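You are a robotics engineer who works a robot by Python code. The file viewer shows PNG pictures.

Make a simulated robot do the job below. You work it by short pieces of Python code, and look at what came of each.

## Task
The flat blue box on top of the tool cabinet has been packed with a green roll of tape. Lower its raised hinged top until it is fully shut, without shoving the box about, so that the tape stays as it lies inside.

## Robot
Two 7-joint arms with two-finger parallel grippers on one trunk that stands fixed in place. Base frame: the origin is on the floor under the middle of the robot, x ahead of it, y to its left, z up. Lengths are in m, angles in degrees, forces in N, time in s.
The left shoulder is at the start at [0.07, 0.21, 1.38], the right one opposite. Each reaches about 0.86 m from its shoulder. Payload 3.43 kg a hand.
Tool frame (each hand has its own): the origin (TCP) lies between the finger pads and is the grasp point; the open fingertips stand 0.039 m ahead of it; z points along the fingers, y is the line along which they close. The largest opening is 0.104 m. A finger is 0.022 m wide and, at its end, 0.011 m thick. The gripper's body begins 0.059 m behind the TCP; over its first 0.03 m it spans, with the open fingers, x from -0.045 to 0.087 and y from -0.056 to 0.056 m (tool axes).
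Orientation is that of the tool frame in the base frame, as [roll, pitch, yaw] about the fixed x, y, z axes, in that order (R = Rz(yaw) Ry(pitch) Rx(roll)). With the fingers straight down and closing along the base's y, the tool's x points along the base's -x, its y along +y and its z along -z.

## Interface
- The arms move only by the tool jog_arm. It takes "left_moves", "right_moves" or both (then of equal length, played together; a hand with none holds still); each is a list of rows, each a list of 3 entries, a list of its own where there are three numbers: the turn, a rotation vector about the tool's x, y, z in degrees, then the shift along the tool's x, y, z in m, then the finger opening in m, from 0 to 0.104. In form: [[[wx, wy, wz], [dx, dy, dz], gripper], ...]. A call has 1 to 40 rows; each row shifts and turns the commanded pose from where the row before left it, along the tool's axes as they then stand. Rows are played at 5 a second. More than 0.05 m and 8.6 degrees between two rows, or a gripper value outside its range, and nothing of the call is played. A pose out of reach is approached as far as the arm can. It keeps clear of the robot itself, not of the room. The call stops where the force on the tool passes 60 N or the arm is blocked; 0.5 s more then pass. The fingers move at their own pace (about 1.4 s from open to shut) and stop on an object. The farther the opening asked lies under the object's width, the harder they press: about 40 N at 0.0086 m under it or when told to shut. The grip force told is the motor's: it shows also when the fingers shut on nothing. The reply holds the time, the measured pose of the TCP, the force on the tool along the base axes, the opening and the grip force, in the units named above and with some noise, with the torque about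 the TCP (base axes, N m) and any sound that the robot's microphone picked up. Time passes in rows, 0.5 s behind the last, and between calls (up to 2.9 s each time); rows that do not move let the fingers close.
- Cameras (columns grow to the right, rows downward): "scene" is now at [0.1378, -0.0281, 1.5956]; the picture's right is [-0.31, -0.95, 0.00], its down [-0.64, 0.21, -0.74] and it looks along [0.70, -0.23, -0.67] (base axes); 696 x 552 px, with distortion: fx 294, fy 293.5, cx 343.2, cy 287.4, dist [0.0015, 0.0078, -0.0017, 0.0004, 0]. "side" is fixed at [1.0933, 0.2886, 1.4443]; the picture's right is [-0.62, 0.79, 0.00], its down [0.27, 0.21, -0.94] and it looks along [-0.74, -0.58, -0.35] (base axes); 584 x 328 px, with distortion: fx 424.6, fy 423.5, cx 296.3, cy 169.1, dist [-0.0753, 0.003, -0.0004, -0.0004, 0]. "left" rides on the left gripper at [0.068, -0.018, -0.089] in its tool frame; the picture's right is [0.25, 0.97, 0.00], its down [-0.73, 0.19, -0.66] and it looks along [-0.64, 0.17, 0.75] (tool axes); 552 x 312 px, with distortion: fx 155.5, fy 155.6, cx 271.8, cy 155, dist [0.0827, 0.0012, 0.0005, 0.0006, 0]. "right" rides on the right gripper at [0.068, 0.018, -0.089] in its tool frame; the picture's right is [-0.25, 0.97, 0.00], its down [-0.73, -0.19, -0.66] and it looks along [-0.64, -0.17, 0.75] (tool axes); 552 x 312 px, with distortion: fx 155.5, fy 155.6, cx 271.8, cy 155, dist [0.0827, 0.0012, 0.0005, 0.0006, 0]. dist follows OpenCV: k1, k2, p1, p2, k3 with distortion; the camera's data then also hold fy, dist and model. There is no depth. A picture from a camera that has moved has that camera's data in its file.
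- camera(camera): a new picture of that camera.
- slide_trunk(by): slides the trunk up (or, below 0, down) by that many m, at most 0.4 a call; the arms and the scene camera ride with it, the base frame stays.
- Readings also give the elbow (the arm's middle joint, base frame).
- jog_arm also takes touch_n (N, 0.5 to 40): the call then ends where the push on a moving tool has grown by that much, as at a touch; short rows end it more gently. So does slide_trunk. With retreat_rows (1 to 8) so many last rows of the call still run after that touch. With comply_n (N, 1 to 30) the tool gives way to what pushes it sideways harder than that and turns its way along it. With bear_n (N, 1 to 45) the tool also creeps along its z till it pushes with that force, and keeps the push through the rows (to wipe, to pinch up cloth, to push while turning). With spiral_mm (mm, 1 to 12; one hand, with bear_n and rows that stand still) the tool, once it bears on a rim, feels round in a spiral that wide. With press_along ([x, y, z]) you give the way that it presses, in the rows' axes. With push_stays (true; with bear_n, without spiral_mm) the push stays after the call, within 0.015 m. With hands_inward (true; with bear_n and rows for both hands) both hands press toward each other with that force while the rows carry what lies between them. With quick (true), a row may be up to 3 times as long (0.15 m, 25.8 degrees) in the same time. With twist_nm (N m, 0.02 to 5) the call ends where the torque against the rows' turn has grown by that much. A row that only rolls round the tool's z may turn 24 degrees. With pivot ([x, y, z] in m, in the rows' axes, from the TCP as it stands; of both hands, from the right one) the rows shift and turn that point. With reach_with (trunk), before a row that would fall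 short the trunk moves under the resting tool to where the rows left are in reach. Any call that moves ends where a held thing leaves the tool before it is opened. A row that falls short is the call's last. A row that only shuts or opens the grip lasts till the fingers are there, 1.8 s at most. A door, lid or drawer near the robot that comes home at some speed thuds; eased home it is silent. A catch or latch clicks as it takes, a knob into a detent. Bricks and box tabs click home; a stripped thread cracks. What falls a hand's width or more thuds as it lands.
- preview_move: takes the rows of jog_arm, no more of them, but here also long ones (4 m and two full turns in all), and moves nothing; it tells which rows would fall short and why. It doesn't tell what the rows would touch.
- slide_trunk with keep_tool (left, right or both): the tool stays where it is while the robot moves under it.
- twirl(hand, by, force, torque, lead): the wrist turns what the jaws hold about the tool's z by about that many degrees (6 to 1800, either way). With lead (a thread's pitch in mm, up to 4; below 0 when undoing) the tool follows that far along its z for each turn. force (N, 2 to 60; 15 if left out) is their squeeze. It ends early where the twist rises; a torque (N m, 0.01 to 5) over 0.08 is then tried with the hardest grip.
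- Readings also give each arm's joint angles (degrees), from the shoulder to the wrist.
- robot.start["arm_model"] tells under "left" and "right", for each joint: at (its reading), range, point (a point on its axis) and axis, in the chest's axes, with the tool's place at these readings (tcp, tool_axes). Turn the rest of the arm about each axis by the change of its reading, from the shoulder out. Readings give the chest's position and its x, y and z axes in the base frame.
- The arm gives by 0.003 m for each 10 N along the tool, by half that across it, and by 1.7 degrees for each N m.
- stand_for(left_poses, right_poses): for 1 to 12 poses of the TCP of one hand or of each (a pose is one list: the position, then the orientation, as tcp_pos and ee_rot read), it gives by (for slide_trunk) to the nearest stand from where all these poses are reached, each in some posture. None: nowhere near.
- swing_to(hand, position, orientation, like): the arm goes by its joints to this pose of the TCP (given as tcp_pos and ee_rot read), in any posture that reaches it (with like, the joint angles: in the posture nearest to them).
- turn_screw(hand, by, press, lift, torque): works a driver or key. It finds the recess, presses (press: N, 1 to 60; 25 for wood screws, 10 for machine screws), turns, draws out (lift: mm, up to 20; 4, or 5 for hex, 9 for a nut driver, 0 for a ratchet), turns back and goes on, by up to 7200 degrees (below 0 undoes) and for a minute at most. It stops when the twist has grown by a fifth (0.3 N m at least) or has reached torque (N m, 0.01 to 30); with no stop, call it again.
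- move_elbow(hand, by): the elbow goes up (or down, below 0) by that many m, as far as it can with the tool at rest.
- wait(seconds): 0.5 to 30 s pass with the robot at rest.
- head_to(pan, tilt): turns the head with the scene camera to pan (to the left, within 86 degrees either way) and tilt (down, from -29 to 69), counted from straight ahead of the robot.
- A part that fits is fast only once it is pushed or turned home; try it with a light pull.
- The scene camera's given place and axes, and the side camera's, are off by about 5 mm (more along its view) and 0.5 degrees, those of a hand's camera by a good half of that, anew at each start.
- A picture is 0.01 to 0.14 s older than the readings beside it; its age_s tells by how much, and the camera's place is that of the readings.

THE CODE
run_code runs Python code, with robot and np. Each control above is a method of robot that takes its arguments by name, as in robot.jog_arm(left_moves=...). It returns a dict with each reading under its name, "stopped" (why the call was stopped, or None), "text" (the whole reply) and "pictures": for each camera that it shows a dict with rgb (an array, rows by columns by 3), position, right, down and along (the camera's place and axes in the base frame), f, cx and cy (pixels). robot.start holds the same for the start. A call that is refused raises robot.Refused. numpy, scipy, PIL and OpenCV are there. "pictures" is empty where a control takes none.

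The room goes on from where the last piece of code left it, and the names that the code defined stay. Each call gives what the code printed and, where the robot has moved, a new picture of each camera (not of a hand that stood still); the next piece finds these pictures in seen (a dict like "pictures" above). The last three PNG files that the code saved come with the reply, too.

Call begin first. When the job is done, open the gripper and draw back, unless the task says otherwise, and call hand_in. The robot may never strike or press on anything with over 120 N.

Request:
begin()

```text
The code runs in /workdir/runs/start0.
time: 0.0
left_tcp_pos: [0.4806, 0.0896, 1.3797]
left_ee_rot: [179.9, 0.0, -180.0]
left_contact_force: [0.6, -0.2, -0.7]
left_ft_torque: [0.01, -0.02, 0.02]
left_width: 0.1042
left_grip_force: 0.1
left_joint angles: [137.2, 14.4, -110.0, 91.3, -83.7, 45.0, 161.1]
left_elbow: [0.3156, 0.2738, 1.6328]
right_tcp_pos: [0.4146, -0.2898, 1.2928]
right_ee_rot: [179.9, 0.0, 180.0]
right_contact_force: [0.0, -0.3, 0.3]
right_ft_torque: [0.01, 0.03, -0.01]
right_width: 0.104
right_grip_force: 0.0
right_joint angles: [-28.7, 137.7, 41.3, 121.9, -67.1, 34.3, 157.8]
right_elbow: [0.2231, -0.4341, 1.6102]
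trunk travel left (down, up): [-0.875, 0.065]
chest position: [0.0039, -0.0013, 1.3803]
chest axes: [[1.0, 0.0, -0.0036], [0.0, 1.0, 0.001], [0.0036, -0.001, 1.0]]
head pan, tilt: [-17.9, 42.0]
at 0 s; pictures: scene, right, left, side
```

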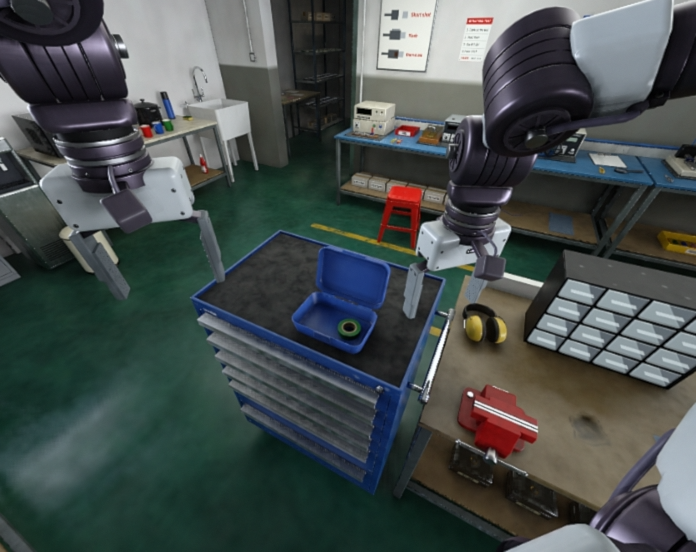

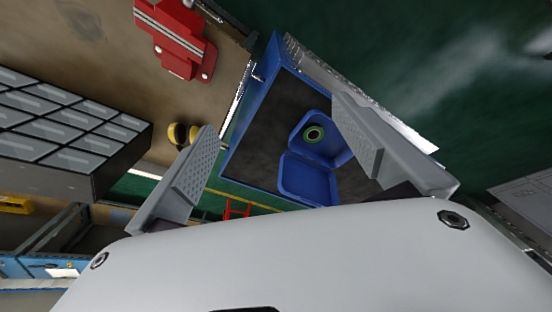

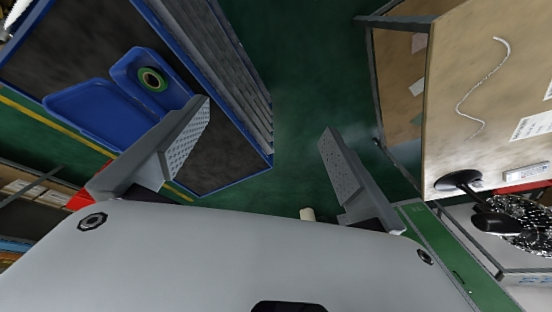

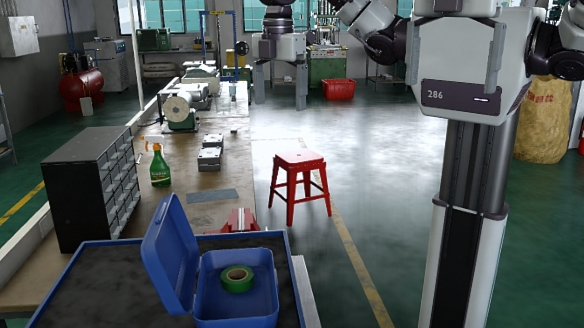

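```python
from PIL import Image
import cv2
print(robot.start.keys())
P=robot.start['pictures']
for k,v in P.items():
    print(k,{a:(b if a!='rgb' else b.shape) for a,b in v.items()})
def crop(p,box,s,name):
    im=Image.fromarray(p['rgb']).crop(box)
    im=im.resize((im.width*s,im.height*s),Image.BICUBIC); im.save(name)
crop(P['scene'],(270,230,410,370),7,'a.png')
crop(P['side'],(120,180,320,328),5,'b.png')
print(robot.start['arm_model'])
```

```text
dict_keys(['stopped', 'text', 'time', 'left_tcp_pos', 'left_ee_rot', 'left_contact_force', 'left_ft_torque', 'left_width', 'left_grip_force', 'left_joint angles', 'left_elbow', 'right_tcp_pos', 'right_ee_rot', 'right_contact_force', 'right_ft_torque', 'right_width', 'right_grip_force', 'right_joint angles', 'right_elbow', 'trunk travel left (down, up)', 'chest position', 'chest axes', 'head pan, tilt', 'pictures', 'arm_model'])
scene {'position': array([ 0.1378, -0.0281,  1.5956]), 'right': array([-3.072e-01, -9.516e-01,  2.000e-04]), 'down': array([-0.6393,  0.2063, -0.7408]), 'along': array([ 0.7049, -0.2277, -0.6717]), 'f': 294.0, 'cx': 343.2, 'cy': 287.4, 'fy': 293.5, 'dist': array([ 0.0015,  0.0078, -0.0017,  0.0004,  0.    ]), 'model': 'radial', 'age_s': 0.021, 'rgb': (552, 696, 3)}
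right {'position': array([ 0.3461, -0.2723,  1.3816]), 'right': array([0.2541, 0.9672, 0.0036]), 'down': array([ 0.7292, -0.1941,  0.6561]), 'along': array([ 0.6353, -0.1641, -0.7546]), 'f': 155.5, 'cx': 271.8, 'cy': 155.0, 'fy': 155.6, 'dist': array([0.0827, 0.0012, 0.0005, 0.0006, 0.    ]), 'model': 'radial', 'age_s': 0.034, 'rgb': (312, 552, 3)}
left {'position': array([0.4134, 0.0702, 1.4689]), 'right': array([-0.2532,  0.9674,  0.0012]), 'down': array([0.7304, 0.1904, 0.6559]), 'along': array([ 0.6343,  0.1669, -0.7548]), 'f': 155.5, 'cx': 271.8, 'cy': 155.0, 'fy': 155.6, 'dist': array([0.0827, 0.0012, 0.0005, 0.0006, 0.    ]), 'model': 'radial', 'age_s': 0.023, 'rgb': (312, 552, 3)}
side {'position': array([1.0933, 0.2886, 1.4443]), 'right': array([-0.6159,  0.7878,  0.    ]), 'down': array([ 0.2732,  0.2136, -0.938 ]), 'along': array([-0.7389, -0.5777, -0.3467]), 'f': 424.6, 'cx': 296.3, 'cy': 169.1, 'fy': 423.5, 'dist': array([-0.0753,  0.003 , -0.0004, -0.0004,  0.    ]), 'model': 'radial', 'age_s': 0.049, 'rgb': (328, 584, 3)}
{'left': {'at': [137.15, 14.42, -110.02, 91.25, -83.68, 44.96, 161.1], 'range': [[-66.0, 170.0], [-23.0, 147.0], [-147.0, 147.0], [2.0, 144.0], [-84.0, 84.0], [-115.0, 115.0], [-172.0, 172.0]], 'point': [[0.0651, 0.1402, 0.0003], [0.0651, 0.2109, 0.0003], [0.135, 0.2375, 0.0761], [0.3105, 0.272, 0.2514], [0.419, 0.0747, 0.2563], [0.47, 0.092, 0.203], [0.4704, 0.092, 0.148]], 'axis': [[0.0, -1.0, 0.001], [-0.7356, 0.0007, 0.6775], [-0.6561, -0.2497, -0.7121], [0.6334, 0.3309, -0.6996], [-0.6649, -0.2298, -0.7107], [-0.3238, 0.9461, -0.003], [-0.0064, 0.0009, 1.0]], 'slides': [False, False, False, False, False, False, False], 'tcp': [0.4713, 0.0918, 0.0035], 'tool_axes': [[-1.0, 0.0001, -0.0064], [0.0002, 1.0, -0.0009], [0.0064, -0.0009, -1.0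]]}, 'right': {'at': [-28.7, 137.67, 41.25, 121.93, -67.09, 34.25, 157.77], 'range': [[-66.0, 170.0], [-23.0, 147.0], [-147.0, 147.0], [2.0, 144.0], [-84.0, 84.0], [-115.0, 115.0], [-172.0, 172.0]], 'point': [[0.0651, -0.1375, 0.0006], [0.0651, -0.2082, 0.0007], [0.1027, -0.2798, 0.07], [0.2168, -0.4323, 0.2326], [0.3635, -0.2701, 0.1789], [0.4034, -0.2862, 0.1166], [0.4038, -0.2862, 0.0616]], 'axis': [[0.0, -1.0, 0.001], [-0.8789, 0.0005, 0.4771], [0.3527, -0.6727, 0.6504], [-0.3379, 0.5566, 0.759], [0.7608, -0.3131, 0.5684], [0.3788, 0.9255, 0.0028], [0.0073, 0.0, -1.0]], 'slides': [False, False, False, False, False, False, False], 'tcp': [0.4048, -0.2862, -0.0829], 'tool_axes': [[-1.0, 0.0004, -0.0073], [0.0004, 1.0, 0.0], [0.0073, 0.0, -1.0]]}}
at 0 s; pictures: a.png, b.png
```

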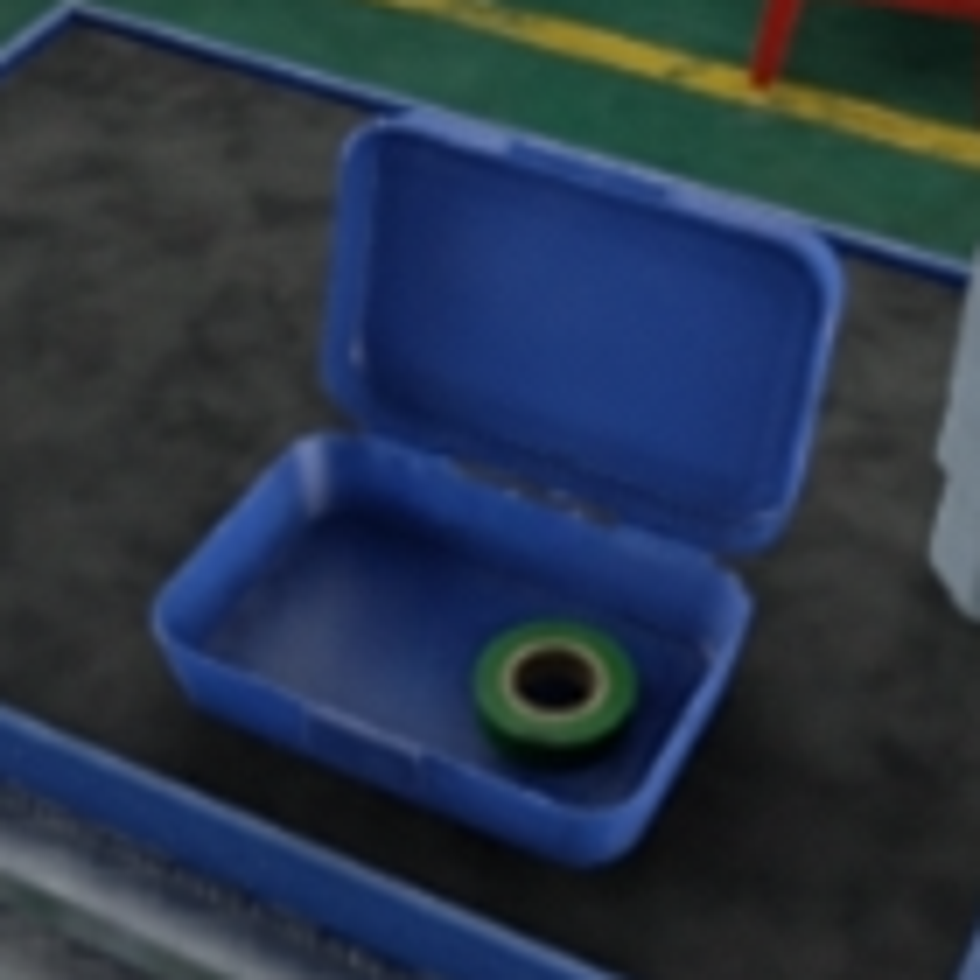

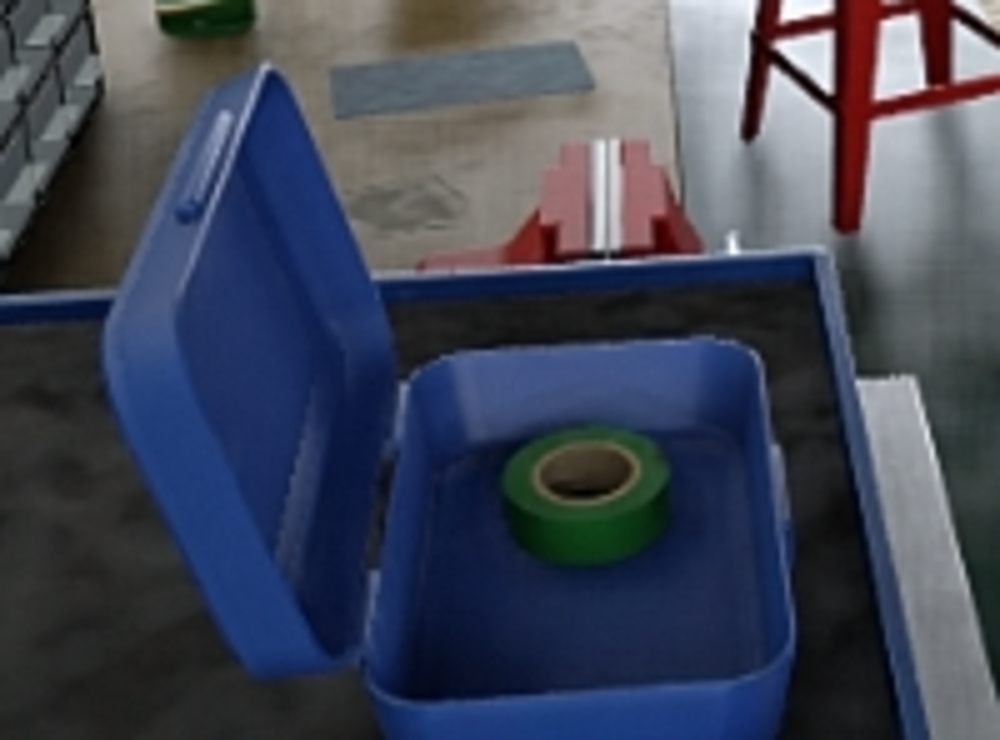

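```python
from scipy.spatial.transform import Rotation as Rot
from scipy.optimize import least_squares
def Kof(p): return np.array([[p['f'],0,p['cx']],[0,p.get('fy',p['f']),p['cy']],[0,0,1.]])
def Rof(p): return np.array([p['right'],p['down'],p['along']],float)
def ray(p,u,v):
    x=cv2.undistortPoints(np.array([[[u,v]]],float),Kof(p),np.array(p['dist'],float)).ravel()
    d=Rof(p).T@np.array([x[0],x[1],1.]); return np.array(p['position'],float),d/np.linalg.norm(d)
def proj(p,X):
    X=np.atleast_2d(np.array(X,float)); Xc=(X-p['position'])@Rof(p).T
    return cv2.projectPoints(Xc,np.zeros(3),np.zeros(3),Kof(p),np.array(p['dist'],float))[0].reshape(-1,2)
def tri(obs):
    A=np.zeros((3,3));b=np.zeros(3)
    for p,u,v in obs:
        o,d=ray(p,u,v);M=np.eye(3)-np.outer(d,d);A+=M;b+=M@o
    X=np.linalg.solve(A,b)
    return X,[np.round(proj(p,X)[0]-[u,v],1) for p,u,v in obs]
def onz(p,u,v,z):
    o,d=ray(p,u,v); return o+d*(z-o[2])/d[2]
sc=lambda x,y:(P['scene'],270+(x+.5)/7-.5,230+(y+.5)/7-.5)
sd=lambda x,y:(P['side'],120+(x+.5)/5-.5,180+(y+.5)/5-.5)
print('tape',tri([sc(556,680),sd(587,472),(P['right'],313.5,133.5),(P['left'],151,78)]))
print('tape',tri([sc(556,680),sd(587,472)]))
print('lid tab L',tri([sc(510,148),sd(187,215)]))
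print('lid tab R',tri([sc(668,195),sd(228,113)]))
print('cab corner',tri([(P['scene'],400,388),sd(825,250)]))
print('box tab R',tri([sc(422,755),sd(775,447)]))
crop(P['right'],(250,80,380,220),7,'a.png')
crop(P['left'],(20,20,230,170),5,'b.png')
```

```text
tape (array([ 0.63025339, -0.21234718,  0.98324595]), [array([ 3. , -2.4]), array([0.9, 0.9]), array([ 1.1, -0.4]), array([ 2.2, -0.2])])
tape (array([ 0.62985071, -0.20785271,  0.98284812]), [array([ 1.5, -1.8]), array([2.8, 1.8])])
lid tab L (array([ 0.76737064, -0.2325666 ,  1.13772069]), [array([ 1.2, -2.1]), array([3.1, 2.9])])
lid tab R (array([ 0.71765657, -0.27914494,  1.14037827]), [array([ 1.3, -2.5]), array([3.1, 3.1])])
cab corner (array([ 0.42664015, -0.26160646,  0.97373532]), [array([ 1.3, -1.6]), array([1.7, 1. ])])
box tab R (array([ 0.59510274, -0.14452658,  1.00244888]), [array([ 1.6, -1.7]), array([2.9, 1.6])])
at 0 s; pictures: a.png, b.png
```

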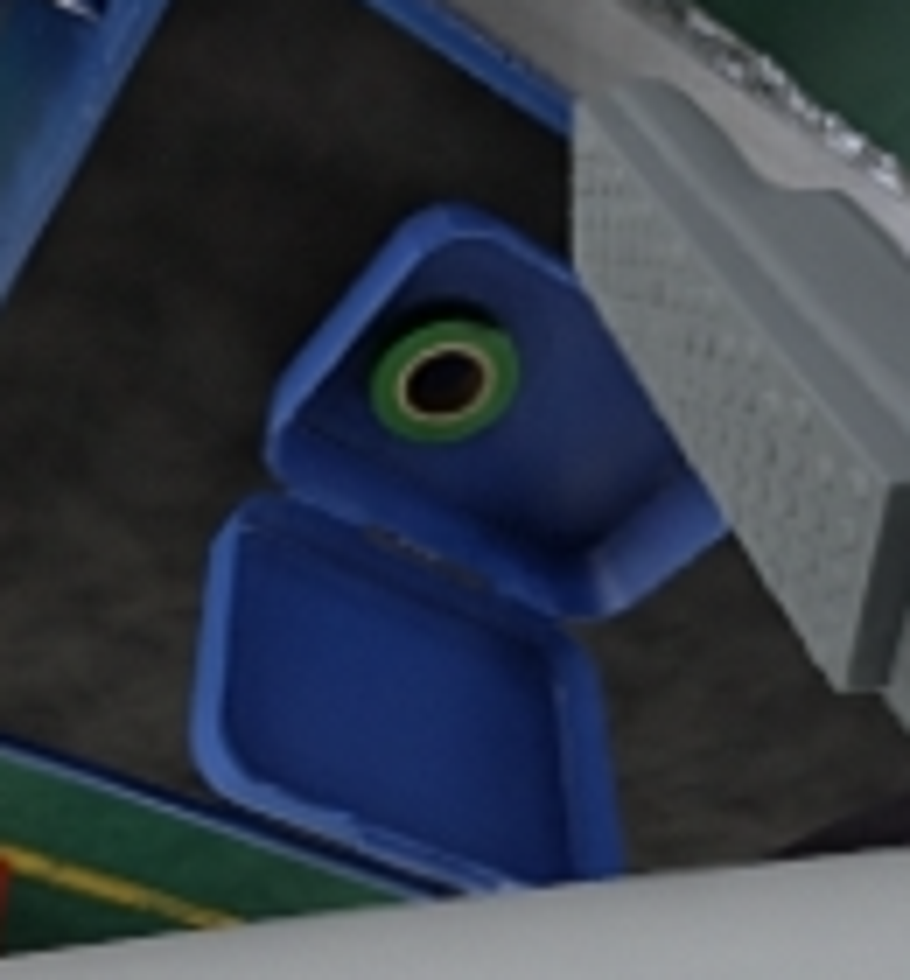

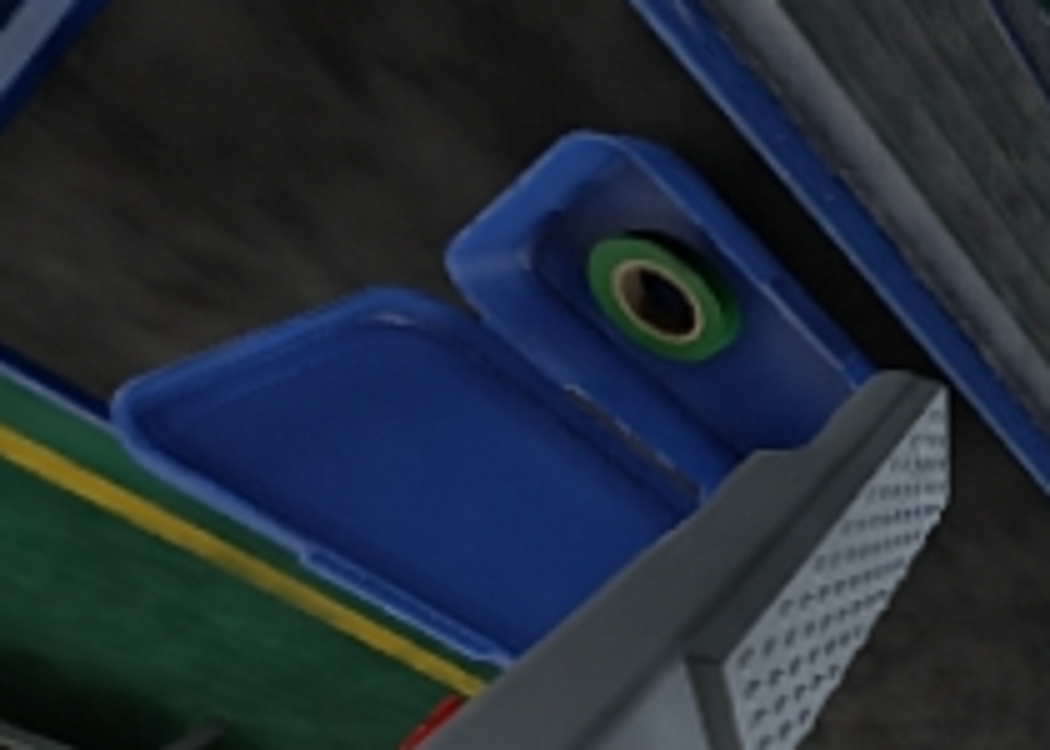

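```python
rt=lambda x,y:(P['right'],250+(x+.5)/7-.5,80+(y+.5)/7-.5)
lf=lambda x,y:(P['left'],20+(x+.5)/5-.5,20+(y+.5)/5-.5)
pts={'scene':(sc,[(155,620),(165,595),(230,515),(300,442),(330,435),(400,448),(700,555),(740,575),(752,605),(700,700),(640,795),(600,812),(560,805),(430,755),(305,705),(180,655)],
 [(322,370),(330,270),(342,150),(380,122),(420,128),(600,185),(790,238),(835,275),(820,370),(795,500),(775,540),(740,550)]),
'side':(sd,[(412,378),(450,353),(600,345),(715,338),(758,355),(773,480),(793,640),(770,672),(600,692),(410,703),(368,682),(388,520)],
 [(268,65),(220,200),(178,310),(182,350),(240,490),(305,635),(335,660),(360,650),(378,480),(393,350),(375,270),(320,160),(285,85)]),
'right':(rt,[(470,235),(430,250),(350,345),(275,440),(275,470),(300,492),(560,612),(600,615),(720,535),(570,285),(500,240)],
 [(260,497),(215,545),(200,650),(192,740),(215,785),(310,830),(620,860),(605,720),(590,655),(560,628)]),
'left':(lf,[(590,135),(560,140),(460,235),(447,265),(470,305),(560,385),(700,495),(850,380),(740,265),(630,150)],
 [(380,288),(340,298),(130,385),(112,415),(130,450),(300,550),(500,665),(440,305)])}
def rr(L,W,r,n=12):
    out=[]
    for (sx,sy,a0) in [(1,1,0),(-1,1,90),(-1,-1,180),(1,-1,270)]:
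        for a in np.radians(np.linspace(a0,a0+90,n)):
            out.append([sx*(L/2-r)+r*np.cos(a),sy*(W/2-r)+r*np.sin(a)])
    out.append(out[0]); return np.array(out)
def densify(c,k=6):
    return np.vstack([c[i]+(c[i+1]-c[i])*t for i in range(len(c)-1) for t in np.arange(k)/k]+[c[-1]])
def model(q,ang=None,dz=0.):
    cx,cy,z,yaw,L,W,r,th,g=q[:9]
    if ang is not None: th=np.radians(ang)
    a=np.array([np.cos(yaw),np.sin(yaw),0]);f=np.array([-np.sin(yaw),np.cos(yaw),0]);up=np.array([0,0,1.])
    c=densify(rr(L,W,r));C=np.array([cx,cy,z])
    box=C+c[:,:1]*a+c[:,1:]*f
    H=C-f*(W/2+g)
    d=f*np.cos(th)+up*np.sin(th); n=-f*np.sin(th)+up*np.cos(th)
    lid=H+c[:,:1]*a+(c[:,1:]+W/2+g)*d+dz*n
    return box,lid,H,a,f
def pd(uv,poly):
    A=poly[:-1];B=poly[1:];AB=B-A
    t=np.clip(((uv-A)*AB).sum(1)/np.maximum((AB**2).sum(1),1e-9),0,1)
    return np.min(np.linalg.norm(A+AB*t[:,None]-uv,axis=1))
def adj(p,e):
    p=dict(p);R=Rot.from_rotvec(e[3:]).as_matrix()
    p['position']=p['position']+e[:3]
    for k in('right','down','along'):p[k]=R@p[k]
    return p
names=list(pts)
sig={'scene':1,'side':1,'right':.6,'left':.6}
def res(q):
    box,lid,*_=model(q);r=[]
    for i,k in enumerate(names):
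        e=q[9+6*i:15+6*i];p=adj(P[k],e);fn,b,l=pts[k]
        pb=proj(p,box);pl=proj(p,lid)
        r+=[pd(np.array(fn(*x)[1:]),pb)/.6 for x in b]+[pd(np.array(fn(*x)[1:]),pl)/.6 for x in l]
        r+=list(e[:3]/(.004*sig[k]))+list(e[3:]/(np.radians(.4)*sig[k]))
    return np.array(r)
q0=np.r_[0.66,-0.18,1.005,np.radians(43),0.2,0.135,0.02,np.radians(110),0.002,np.zeros(24)]
s=least_squares(res,q0,x_scale=np.r_[[.01]*33],loss='soft_l1');q=s.x
print(q[:9].round(4),np.degrees(q[[3,7]]),s.cost);print(q[9:].reshape(4,6).round(4))
box,lid,H,a,f=model(q);print(H,a,f)
def overlay(p,curves,bx,s,name):
    im=np.array(Image.fromarray(p['rgb']).crop(bx).resize(((bx[2]-bx[0])*s,(bx[3]-bx[1])*s),Image.BICUBIC))
    for c,col in zip(curves,[(255,255,0),(255,0,0),(0,255,0),(255,0,255),(0,255,255)]):
        uv=(proj(p,c)-bx[:2]+.5)*s-.5
        cv2.polylines(im,[np.round(uv).astype(np.int32)],False,col,1)
    Image.fromarray(im).save(name)
overlay(adj(P['scene'],q[9:15]),[box,lid,model(q,dz=.022)[1],box-[0,0,.04]],(270,230,410,370),7,'a.png')
overlay(adj(P['side'],q[15:21]),[box,lid,model(q,dz=.022)[1],box-[0,0,.04]],(120,180,320,328),5,'b.png')
```

```text
[ 0.664  -0.183   1.0085  0.7907  0.2103  0.1366  0.0256  1.8527  0.0031] [ 45.30628273 106.14967085] 43.648789067205236
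[[ 0.0008 -0.0047  0.0026 -0.0065 -0.0088 -0.0053]
 [ 0.0029 -0.0003  0.0047  0.0034  0.0038  0.0032]
 [ 0.0001  0.0043 -0.0006  0.0002 -0.003   0.0008]
 [-0.0015 -0.001  -0.0016 -0.0006  0.005  -0.0002]]
[ 0.71474595 -0.23326821  1.00846546] [0.70331676 0.7108766  0.        ] [-0.7108766   0.70331676  0.        ]
at 0 s; pictures: a.png, b.png
```

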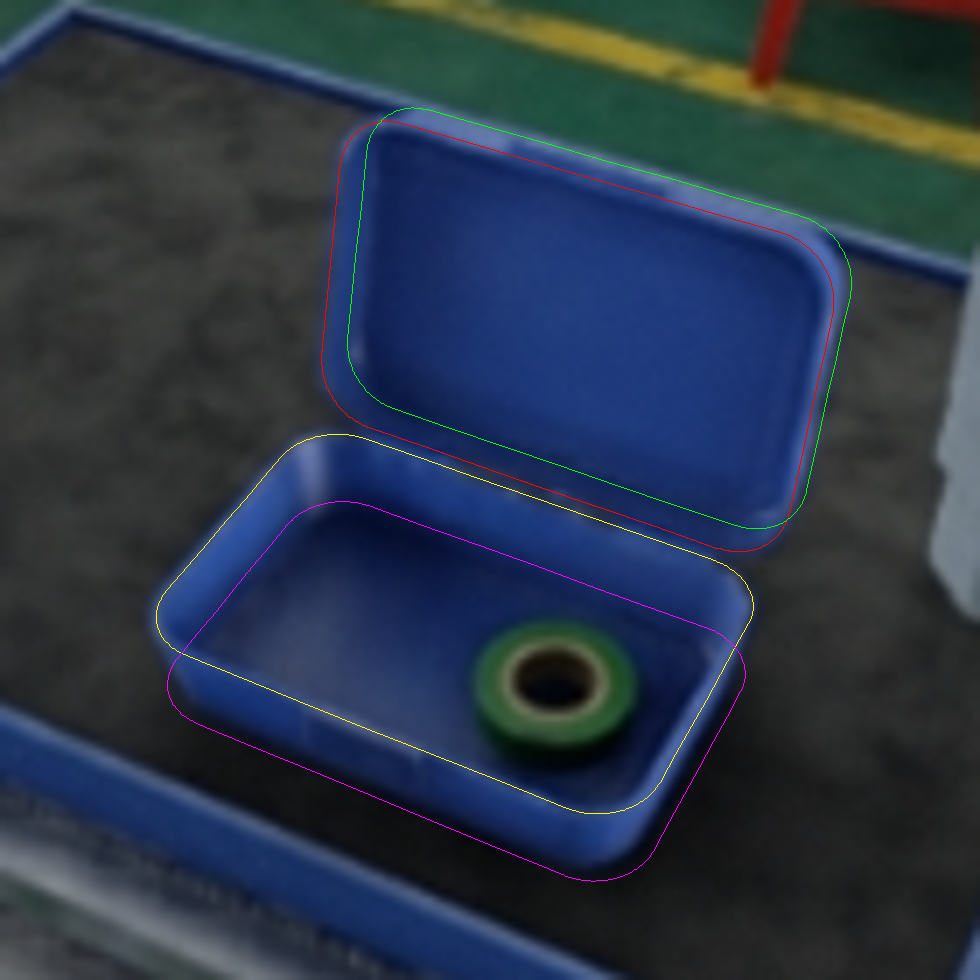

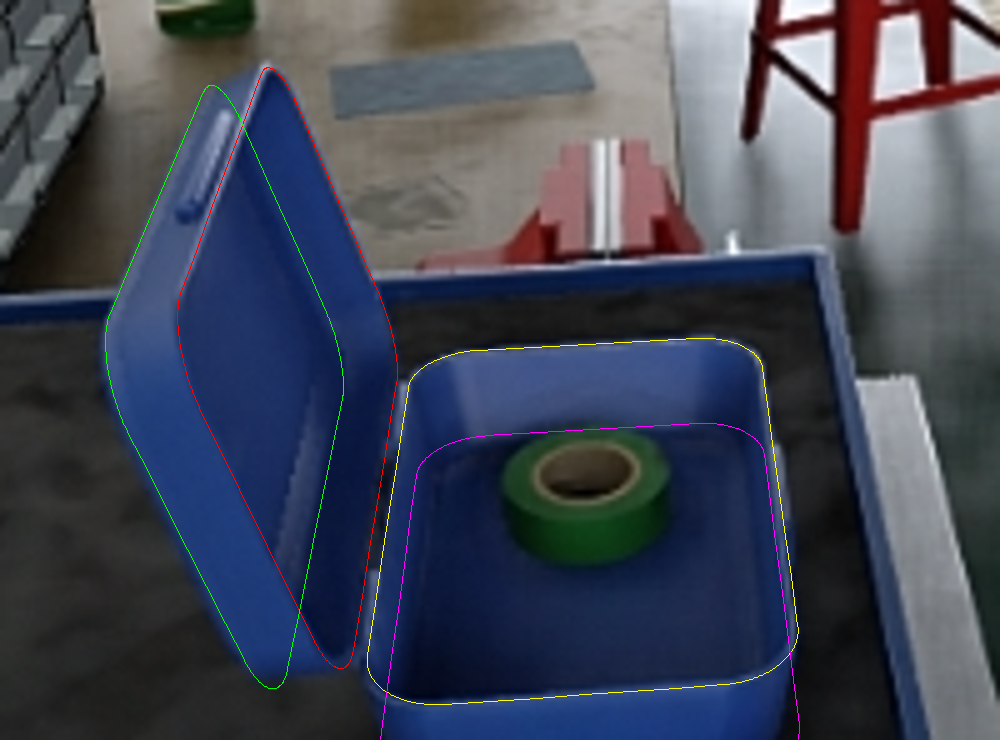

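```python
up=np.array([0,0,1.])
def dn(th):
    t=np.radians(th);return f*np.cos(t)+up*np.sin(t), -f*np.sin(t)+up*np.cos(t)
def toolR(th):
    d,n=dn(th);z=-d;x=-a;y=np.cross(z,x);return np.column_stack([x,y,z])
def lidpose(th,rtip,off,tth=None,al=0.):
    d,n=dn(th);R=toolR(th if tth is None else tth)
    tip=H+d*rtip+n*off+a*al
    return tip-R[:,2]*0.039,R
def p6(p,R): return [float(x) for x in p]+[float(x) for x in Rot.from_matrix(R).as_euler('xyz',degrees=True)]
last=robot.start
def cur(h='right'):
    return np.array(last[h+'_tcp_pos']),Rot.from_euler('xyz',last[h+'_ee_rot'],degrees=True).as_matrix()
def rows_to(poses,g,start=None,ds=.04,da=7.,h='right'):
    p,R=cur(h) if start is None else start;rows=[]
    for p1,R1 in poses:
        rv=Rot.from_matrix(R.T@R1).as_rotvec();n=max(1,int(np.ceil(max(np.linalg.norm(p1-p)/ds,np.degrees(np.linalg.norm(rv))/da)-1e-6)))
        dp=(p1-p)/n;dR=Rot.from_rotvec(rv/n).as_matrix()
        for i in range(n):
            rows.append([np.degrees(rv/n).tolist(),(R.T@dp).tolist(),g]);p=p+dp;R=R@dR
    return rows
def show(r,h='right'):
    global last;last=r
    print(r['stopped'],{k:r[k] for k in r if k.startswith(h) or 'sound' in k or k=='time'})
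pre=lidpose(106,.20,.0115)
path=[(np.array([0.6,-0.29,1.30]),toolR(95)),pre,lidpose(106,.12,.0115)]+[lidpose(t,.12,.0115) for t in range(100,15,-10)]
print(robot.stand_for(right_poses=[p6(*x) for x in path[1:]]))
rows=rows_to(path,.06,ds=.05,da=8.5);print(len(rows))
print(robot.preview_move(right_moves=rows)['text'])
```

```text
{'stopped': None, 'text': 'by: None', 'by': None, 'pictures': {}}
29
right hand would fall short: row 5, 6, 7, 8, 9, 10, 16, 17, 18, 19, 20, 21, 22, 23, 24, 25, 26, 27, 28, 29 (row 5: joint 2, 5 at its end (1 is at the shoulder); short by 0.031 m and 8.0 degrees; another posture of the arm reaches the last pose; with reach_with the robot looks for a place from which the rows are in reach)
at 0 s; pictures: scene, side
```

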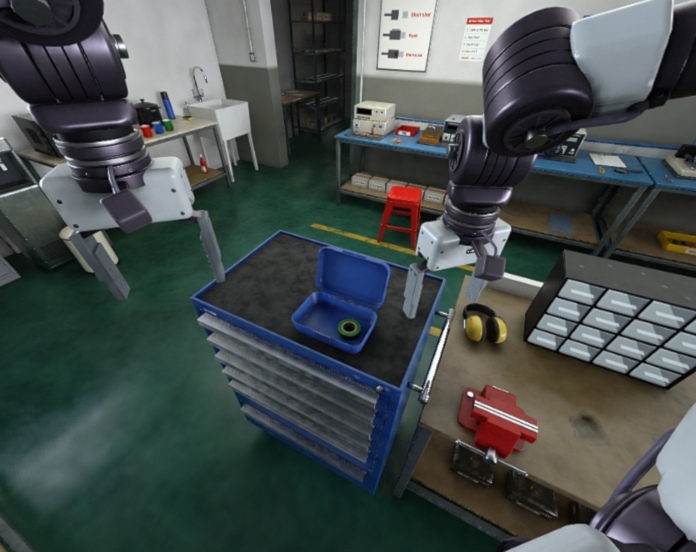

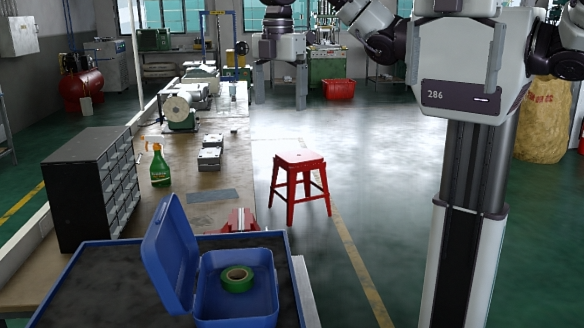

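```python
AM=robot.start['arm_model']
def fk(qd,h='right',dz=0.,allp=False):
    m=AM[h];R=np.eye(3);t=np.zeros(3);ps=[]
    for i in range(7):
        ax=np.array(m['axis'][i]);ax=ax/np.linalg.norm(ax);pt=np.array(m['point'][i])
        ps.append(R@pt+t)
        Ri=Rot.from_rotvec(ax*np.radians(qd[i]-m['at'][i])).as_matrix()
        t=t+R@(pt-Ri@pt);R=R@Ri
    Rc=np.array(robot.start['chest axes']).T;pc=np.array(robot.start['chest position'])+[0,0,dz]
    p=Rc@(R@np.array(m['tcp'])+t)+pc;Rt=Rc@R@np.array(m['tool_axes']).T
    if allp:return p,Rt,np.array([Rc@x+pc for x in ps])
    return p,Rt
print(fk(AM['right']['at']))
def ik(p,R,q0,h='right',dz=0.,w=.002):
    rg=np.array(AM[h]['range']);mid=rg.mean(1);hw=(rg[:,1]-rg[:,0])/2
    def r(x):
        p1,R1=fk(x,h,dz);return np.r_[(p1-p)*10,Rot.from_matrix(R.T@R1).as_rotvec()*2,w*((x-mid)/hw)**3*5,w*(x-q0)/50]
    s=least_squares(r,np.clip(q0,rg[:,0]+1,rg[:,1]-1),bounds=(rg[:,0],rg[:,1]),max_nfev=40)
    return s.x,np.linalg.norm(s.fun[:6]),np.min(np.minimum(s.x-rg[:,0],rg[:,1]-s.x))
def toolR2(th,phi,flip=False):
    R=toolR(th);d,n=dn(th);ph=np.radians(phi)
    z=-d*np.cos(ph)+a*np.sin(ph);y=R[:,1]*(-1 if flip else 1);return np.column_stack([np.cross(y,z),y,z])
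def lp2(th,rtip,off,phi,flip=False,tth=None,al=0.):
    d,n=dn(th);R=toolR2(th if tth is None else tth,phi,flip);return H+d*rtip+n*off+a*al-R[:,2]*.039,R
import time;t0=time.time()
for flip in(False,True):
  for phi in(20,45,70):
    for dz in (0,-.15):
        qq=np.array(AM['right']['at'],float);out=[]
        for th in(106,90,70,50,30,15):
            qq,e,mg=ik(*lp2(th,.12,.0115,phi,flip),qq,dz=dz);out.append((round(e,3),round(mg)))
            if th==106:qs=qq.round()
        print(flip,phi,dz,out,qs,qq.round())
print(time.time()-t0)
```

```text
(array([ 0.40840156, -0.2874171 ,  1.29565652]), array([[-1.00002628e+00,  4.00000000e-04,  3.70000000e-03],
       [ 4.07300000e-04,  1.00000000e+00,  1.00000000e-03],
       [-3.69960000e-03,  9.98560000e-04, -1.00002628e+00]]))
False 20 0 [(np.float64(0.8), 0), (np.float64(0.438), 0), (np.float64(0.275), 0), (np.float64(0.543), 0), (np.float64(1.055), 0), (np.float64(1.499), 0)] [-66. 147.  31.  66. -15.  40. 110.] [-66. 147.  28. 123. -10. -61.  71.]
False 20 -0.15 [(np.float64(0.738), 0), (np.float64(0.422), 0), (np.float64(0.161), 0), (np.float64(0.262), 0), (np.float64(0.651), 0), (np.float64(0.909), 0)] [-63. 147.  49.  53. -40.  51.  95.] [-66. 147.  33. 129.  12. -84.  44.]
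False 45 0 [(np.float64(0.525), 0), (np.float64(0.075), 0), (np.float64(0.0), 0), (np.float64(0.109), 0), (np.float64(0.674), 0), (np.float64(1.162), 0)] [-66. 147.  15.  69.  18.  30. 128.] [-66. 147.  22. 122.  11. -55.  51.]
False 45 -0.15 [(np.float64(0.047), 0), (np.float64(0.0), 6), (np.float64(0.0), 10), (np.float64(0.0), 8), (np.float64(0.0), 2), (np.float64(0.252), 0)] [-66. 147.  33.  48.   6.  59. 127.] [-66. 147.  35. 127.   3. -75.  50.]
False 70 0 [(np.float64(0.735), 0), (np.float64(0.458), 0), (np.float64(0.315), 0), (np.float64(0.455), 0), (np.float64(0.81), 0), (np.float64(1.15), 0)] [-66. 147.   3.  79.  41.   7. 134.] [-66. 147.   8. 115.  38. -32.  30.]
False 70 -0.15 [(np.float64(0.081), 0), (np.float64(0.0), 6), (np.float64(0.0), 11), (np.float64(0.0), 9), (np.float64(0.0), 0), (np.float64(0.234), 0)] [-66. 142.  13.  62.  49.  26. 145.] [-66. 147.   8. 118.  62. -38.  14.]
True 20 0 [(np.float64(2.83), 0), (np.float64(2.677), 0), (np.float64(2.765), 0), (np.float64(3.122), 0), (np.float64(1.79), 0), (np.float64(2.001), 0)] [-66. 147.  45.  36. -84.  67. 172.] [-66. 147.  10. 135.  62. -72. 172.]
True 20 -0.15 [(np.float64(2.454), 0), (np.float64(2.263), 0), (np.float64(2.283), 0), (np.float64(2.568), 0), (np.float64(3.003), 0), (np.float64(1.098), 0)] [-66. 147.  62.  26. -84.  58. 172.] [-66. 147.  26. 134.  62. -89. 172.]
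True 45 0 [(np.float64(2.78), 0), (np.float64(2.577), 0), (np.float64(2.59), 0), (np.float64(2.877), 0), (np.float64(1.53), 0), (np.float64(1.649), 0)] [-66. 147.  32.  36. -84.  92. 172.] [-66. 147.   4. 131.  61. -55. 172.]
True 45 -0.15 [(np.float64(2.26), 0), (np.float64(2.005), 0), (np.float64(1.944), 0), (np.float64(2.19), 0), (np.float64(2.603), 0), (np.float64(0.637), 0)] [-66. 147.  38.  28. -84.  96. 172.] [-66. 147.  17. 132.  67. -69. 172.]
True 70 0 [(np.float64(2.906), 0), (np.float64(2.708), 0), (np.float64(2.656), 0), (np.float64(1.849), 0), (np.float64(1.548), 0), (np.float64(1.515), 0)] [-66. 147.  19.  40. -84. 115. 172.] [-66. 140.   3. 124.  54. -32. 172.]
True 70 -0.15 [(np.float64(2.226), 0), (np.float64(1.968), 0), (np.float64(1.838), 0), (np.float64(2.012), 0), (np.float64(0.771), 0), (np.float64(0.554), 0)] [-66. 147.  28.  32. -84. 115. 172.] [-66. 147.   5. 127.  75. -43. 172.]
8.068991422653198
at 0 s; pictures: none, as the robot has not moved
```

```python
rng=np.random.default_rng(0);rg=np.array(AM['right']['range'])
t0=time.time()
for phi in(20,40,60):
    for dz in (0,-.12,-.24):
        found=[]
        for k in range(6):
            qq=rng.uniform(rg[:,0]*.7,rg[:,1]*.7)
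            qq,e,mg=ik(*lp2(60,.12,.0115,phi),qq,dz=dz,w=.004)
            if e>.01 or any(np.abs(qq-x).max()<50 for x in found):continue
            found.append(qq);qm=qq.copy();out={}
            for seq in((80,106),(40,20)):
                qq=qm.copy()
                for th in seq:
                    qq,e,mg=ik(*lp2(th,.12,.0115,phi),qq,dz=dz,w=.004);out[th]=(float(round(e,2)),int(mg))
            print(phi,dz,qm.round(),out,fk(qm,dz=dz,allp=True)[2][3].round(2))
print(time.time()-t0)
```

```text
20 0 [  39.    6.  -14.   97.   10. -101.  -48.] {80: (0.0, 7), 106: (0.19, 8), 40: (0.0, 21), 20: (0.0, 15)} [ 0.32 -0.24  1.13]
20 -0.12 [ 118.   27. -113.   92.  -68.   -9.  102.] {80: (0.0, 19), 106: (0.34, 0), 40: (0.0, 12), 20: (0.04, 0)} [ 0.36 -0.35  1.4 ]
20 -0.24 [145. -23. 147.  88.  37.  21. 151.] {80: (0.08, 0), 106: (0.97, 0), 40: (0.74, 0), 20: (1.02, 0)} [ 0.28 -0.09  1.4 ]
40 0 [ 79.  48. -84. 102. -46. -34.  71.] {80: (0.0, 33), 106: (0.0, 21), 40: (0.0, 31), 20: (0.0, 2)} [ 0.33 -0.45  1.34]
40 -0.12 [102.  47. -92. 104. -58. -23.  86.] {80: (0.0, 27), 106: (0.0, 15), 40: (0.0, 24), 20: (0.0, 22)} [ 0.33 -0.45  1.31]
40 -0.12 [131. -18. 144. 105.  48. -20. 133.] {80: (0.0, 8), 106: (0.45, 0), 40: (0.23, 0), 20: (0.31, 0)} [ 0.34 -0.12  1.47]
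40 -0.12 [-56. 140.  51. 106. -36. -16.  96.] {80: (0.0, 6), 106: (0.16, 0), 40: (0.0, 1), 20: (0.34, 0)} [ 0.32 -0.42  1.4 ]
40 -0.24 [121.  43. -99.  98. -63.  -8.  90.] {80: (0.0, 23), 106: (0.0, 2), 40: (0.0, 19), 20: (0.0, 10)} [ 0.31 -0.43  1.28]
40 -0.24 [142. -19. 138.  99.  54.  -4. 141.] {80: (0.0, 4), 106: (0.67, 0), 40: (0.22, 0), 20: (0.42, 0)} [ 0.3  -0.11  1.4 ]
60 0 [ 44.  51. -46. 101. -29. -21.  37.] {80: (0.0, 44), 106: (0.0, 40), 40: (0.0, 35), 20: (0.0, 38)} [ 0.25 -0.47  1.22]
60 0 [106.  -0. 146.  96.  73. -41. 102.] {80: (0.0, 4), 106: (0.2, 0), 40: (0.01, 0), 20: (0.09, 0)} [ 0.42 -0.23  1.46]
60 -0.12 [ 75.  58. -68. 107. -36. -19.  60.] {80: (0.0, 41), 106: (0.0, 37), 40: (0.0, 25), 20: (0.0, 23)} [ 0.28 -0.5   1.22]
60 -0.12 [124.  -2. 144. 104.  71. -31. 108.] {80: (0.0, 3), 106: (0.2, 0), 40: (0.0, 0), 20: (0.23, 0)} [ 0.38 -0.21  1.44]
60 -0.24 [ 95.  56. -71. 104. -51. -12.  72.] {80: (0.0, 33), 106: (0.0, 34), 40: (0.0, 24), 20: (0.0, 16)} [ 0.29 -0.49  1.17]
60 -0.24 [  61.  -12.   24.  106.   31. -115. -100.] {80: (0.08, 0), 106: (0.0, 1), 40: (0.0, 8), 20: (0.0, 0)} [ 0.39 -0.15  1.  ]
14.466867208480835
at 0 s; pictures: none, as the robot has not moved
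```

```python
PHI=48
Rs=toolR2(95,PHI);ps=np.array([0.60,-0.36,1.30])
qq,e,mg=ik(ps,Rs,np.array([60,50,-65,100,-38,-28,55.]),w=.004);print(qq.round(),e,mg,fk(qq,allp=True)[2].round(2))
x=p6(ps,Rs)
r=robot.swing_to(hand='right',position=x[:3],orientation=x[3:],like=[float(v) for v in qq]);show(r);print(r['text'])
```

```text
[107.  65. -92.  82. -59.  28.  77.] 0.00013205448633124925 24.594040517279026 [[ 0.07 -0.14  1.38]
 [ 0.07 -0.21  1.38]
 [ 0.11 -0.31  1.39]
 [ 0.24 -0.52  1.43]
 [ 0.45 -0.48  1.49]
 [ 0.5  -0.47  1.43]
 [ 0.53 -0.44  1.4 ]]
None {'time': 5.8, 'right_tcp_pos': [0.6001, -0.3591, 1.3006], 'right_ee_rot': [172.2, 47.9, -140.5], 'right_contact_force': [-0.7, 0.2, 1.0], 'right_ft_torque': [0.02, 0.02, -0.01], 'right_width': 0.104, 'right_grip_force': 0.1, 'right_joint angles': [109.3, 66.4, -94.5, 84.6, -58.2, 28.3, 78.6], 'right_elbow': [0.2299, -0.5255, 1.4304]}
time: 5.8
left_tcp_pos: [0.4806, 0.0893, 1.3799]
left_ee_rot: [179.9, -0.1, -180.0]
left_contact_force: [-0.8, 0.1, -0.7]
left_ft_torque: [-0.01, 0.0, 0.0]
left_width: 0.1042
left_grip_force: 0.0
left_joint angles: [137.5, 14.3, -110.2, 90.9, -83.9, 45.4, 160.6]
left_elbow: [0.3152, 0.2686, 1.6282]
right_tcp_pos: [0.6001, -0.3591, 1.3006]
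right_ee_rot: [172.2, 47.9, -140.5]
right_contact_force: [-0.7, 0.2, 1.0]
right_ft_torque: [0.02, 0.02, -0.01]
right_width: 0.104
right_grip_force: 0.1
right_joint angles: [109.3, 66.4, -94.5, 84.6, -58.2, 28.3, 78.6]
right_elbow: [0.2299, -0.5255, 1.4304]
trunk travel left (down, up): [-0.875, 0.065]
chest position: [0.0054, -0.0023, 1.378]
chest axes: [[1.0, 0.0, -0.0038], [0.0, 1.0, 0.0017], [0.0038, -0.0017, 1.0]]
head pan, tilt: [-17.9, 42.0]
at 6 s; pictures: scene, right, side
```

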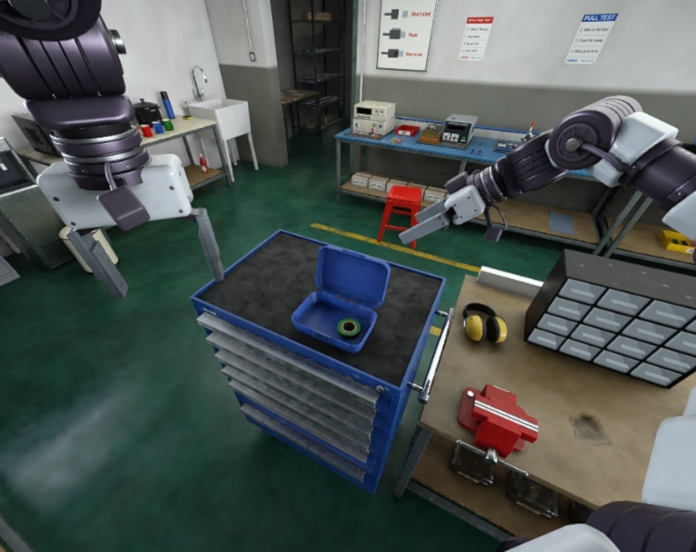

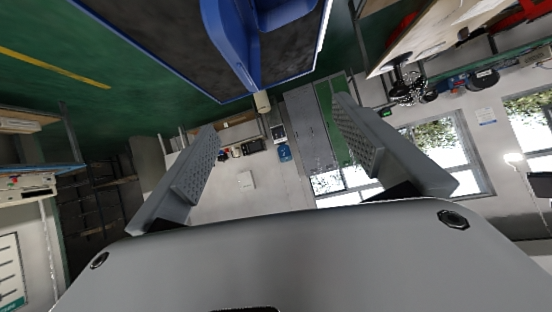

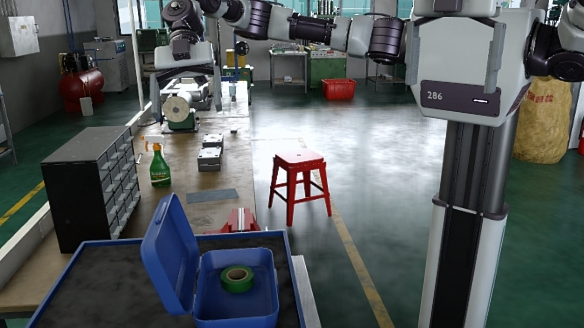

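```python
AL=-0.012
pre0=lp2(106,.22,.0115,PHI,al=AL);pre=lp2(106,.172,.0115,PHI,al=AL)
rows=rows_to([pre0,pre],.05,ds=.025,da=4)
full=rows_to([pre0,pre,lp2(106,.122,.0115,PHI,al=AL)]+[lp2(t,.122,.0115,PHI,al=AL,tth=max(t,40)) for t in range(98,15,-8)],.05,ds=.05,da=8.5)
print(robot.preview_move(right_moves=full)['text'])
r=robot.jog_arm(right_moves=rows,touch_n=5);show(r);print(p6(*pre))
box,lid,*_=model(q);lid2=model(q,dz=.023)[1]
S=r['pictures']
overlay(S['right'],[box,lid,lid2],(140,0,420,230),4,'a.png')
overlay(adj(S['side'],q[15:21]),[box,lid,lid2],(90,110,320,328),4,'b.png')
```

```text
every row is in reach
None {'time': 15.3, 'right_tcp_pos': [0.7318, -0.3109, 1.1961], 'right_ee_rot': [157.4, 45.4, -151.5], 'right_contact_force': [0.3, -0.6, -0.3], 'right_ft_torque': [0.02, 0.03, 0.02], 'right_width': 0.0499, 'right_grip_force': 0.0, 'right_joint angles': [94.0, 33.2, -103.3, 30.1, -51.8, 51.8, 68.8], 'right_elbow': [0.3843, -0.3804, 1.3943], "right joints allow a turn about the tool's z of": [110.0, -300.0]}
[0.7325963266783218, -0.3085796230289469, 1.1957178204852232, 156.8032089091015, 45.59049951110595, -151.71444446093668]
Traceback (most recent call last):
  File "code8", line 10, in <module>
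    overlay(S['right'],[box,lid,lid2],(140,0,420,230),4,'a.png')
            ~^^^^^^^^^
KeyError: 'right'
at 15 s; pictures: scene, right, side
```

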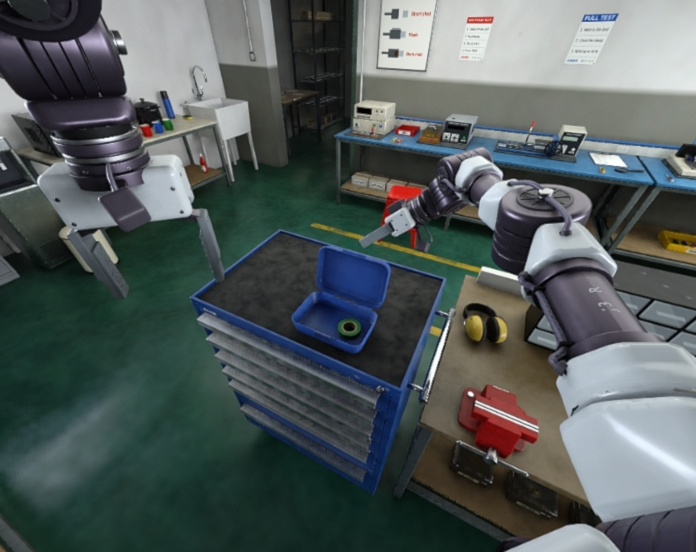

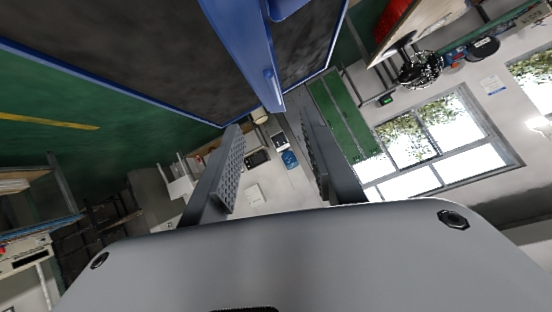

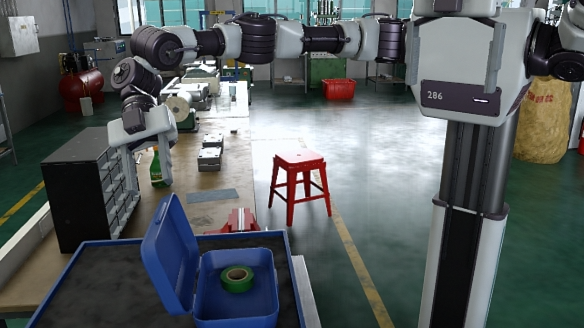

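```python
def fingers(p,R,w):
    out=[]
    for s in(1,-1):
        c=np.array([[.011,s*w/2,-.03],[.011,s*w/2,.039],[-.011,s*w/2,.039],[-.011,s*w/2,-.03]]);out.append(p+c@R.T)
    return out
S=seen
F=fingers(*cur(),last['right_width'])
overlay(S['right'],[box,lid,lid2]+F,(160,0,400,230),4,'a.png')
overlay(adj(S['side'],q[15:21]),[box,lid,lid2]+F,(90,110,320,328),4,'b.png')
```

```text
at 15 s; pictures: a.png, b.png
```

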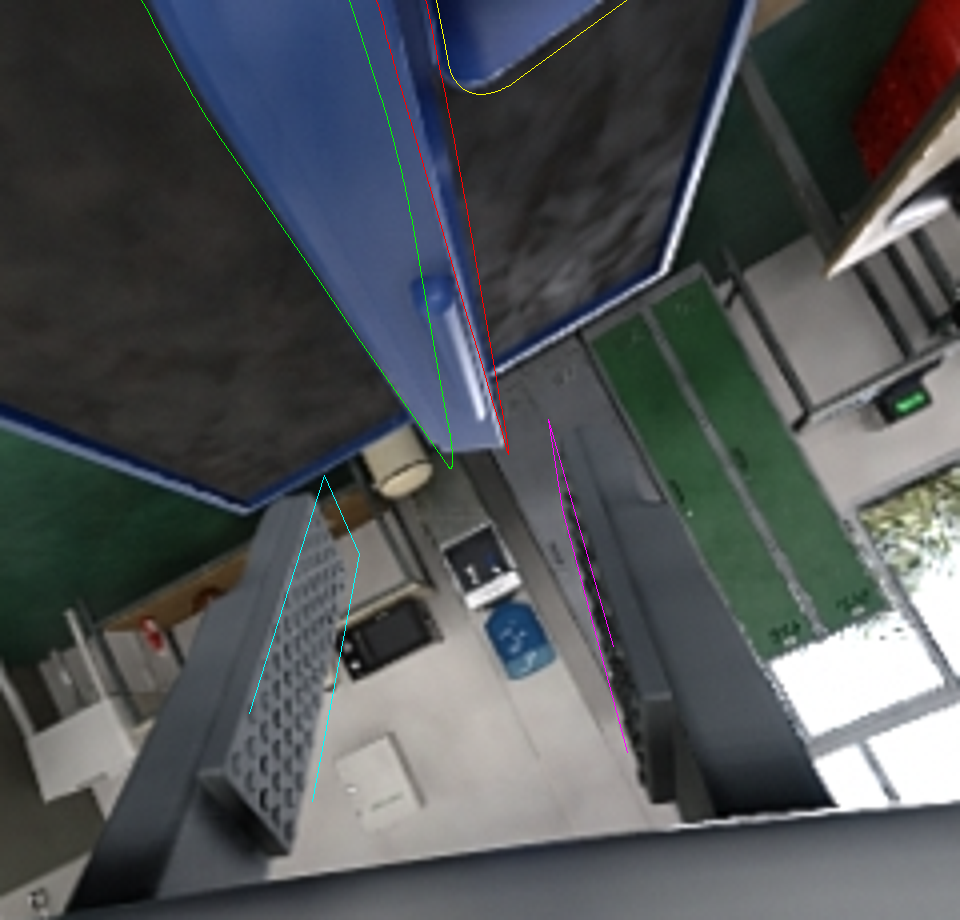

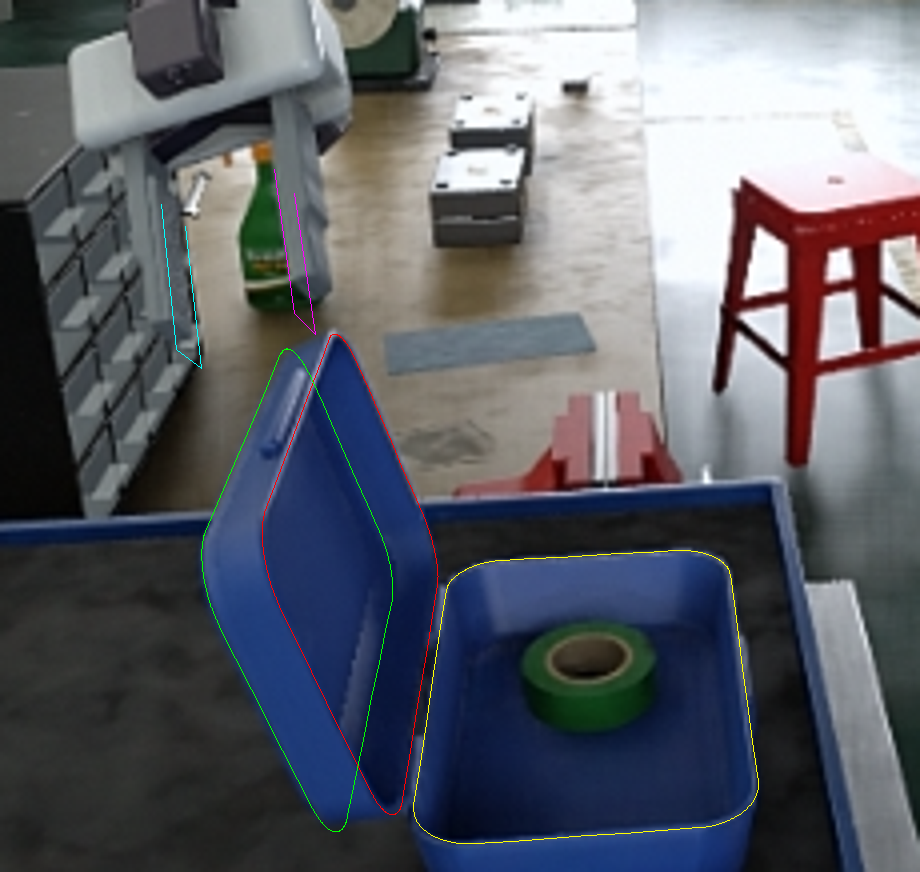

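```python
RT=.116
r=robot.jog_arm(right_moves=rows_to([lp2(106,RT,.0115,PHI,al=AL)],.05,ds=.008,da=4),touch_n=2.5);show(r)
def look(th,extra=None):
    S={k:robot.camera(camera=k)['pictures'][k] for k in('right','side','scene')}
    F=fingers(*cur(),last['right_width']);l1=model(q,th)[1];l2=model(q,th,dz=.023)[1]
    overlay(S['right'],[box,l1,l2]+F,(140,0,420,230),3,'a.png')
    overlay(adj(S['side'],q[15:21]),[box,l1,l2],(100,130,340,328),4,'b.png')
    overlay(adj(S['scene'],q[9:15]),[box],(270,220,430,370),5,'c.png')
    return S
S=look(106)
```

```text
None {'time': 18.0, 'right_tcp_pos': [0.7221, -0.2979, 1.1397], 'right_ee_rot': [156.7, 45.6, -151.4], 'right_contact_force': [-0.3, -0.4, -0.3], 'right_ft_torque': [0.0, 0.02, -0.05], 'right_width': 0.0499, 'right_grip_force': 0.0, 'right_joint angles': [86.6, 35.4, -95.0, 35.1, -50.4, 44.9, 66.4], 'right_elbow': [0.3769, -0.3888, 1.3599], "right joints allow a turn about the tool's z of": [120.0, -300.0]}
at 18 s; pictures: scene, right, side, a.png, b.png, c.png
```

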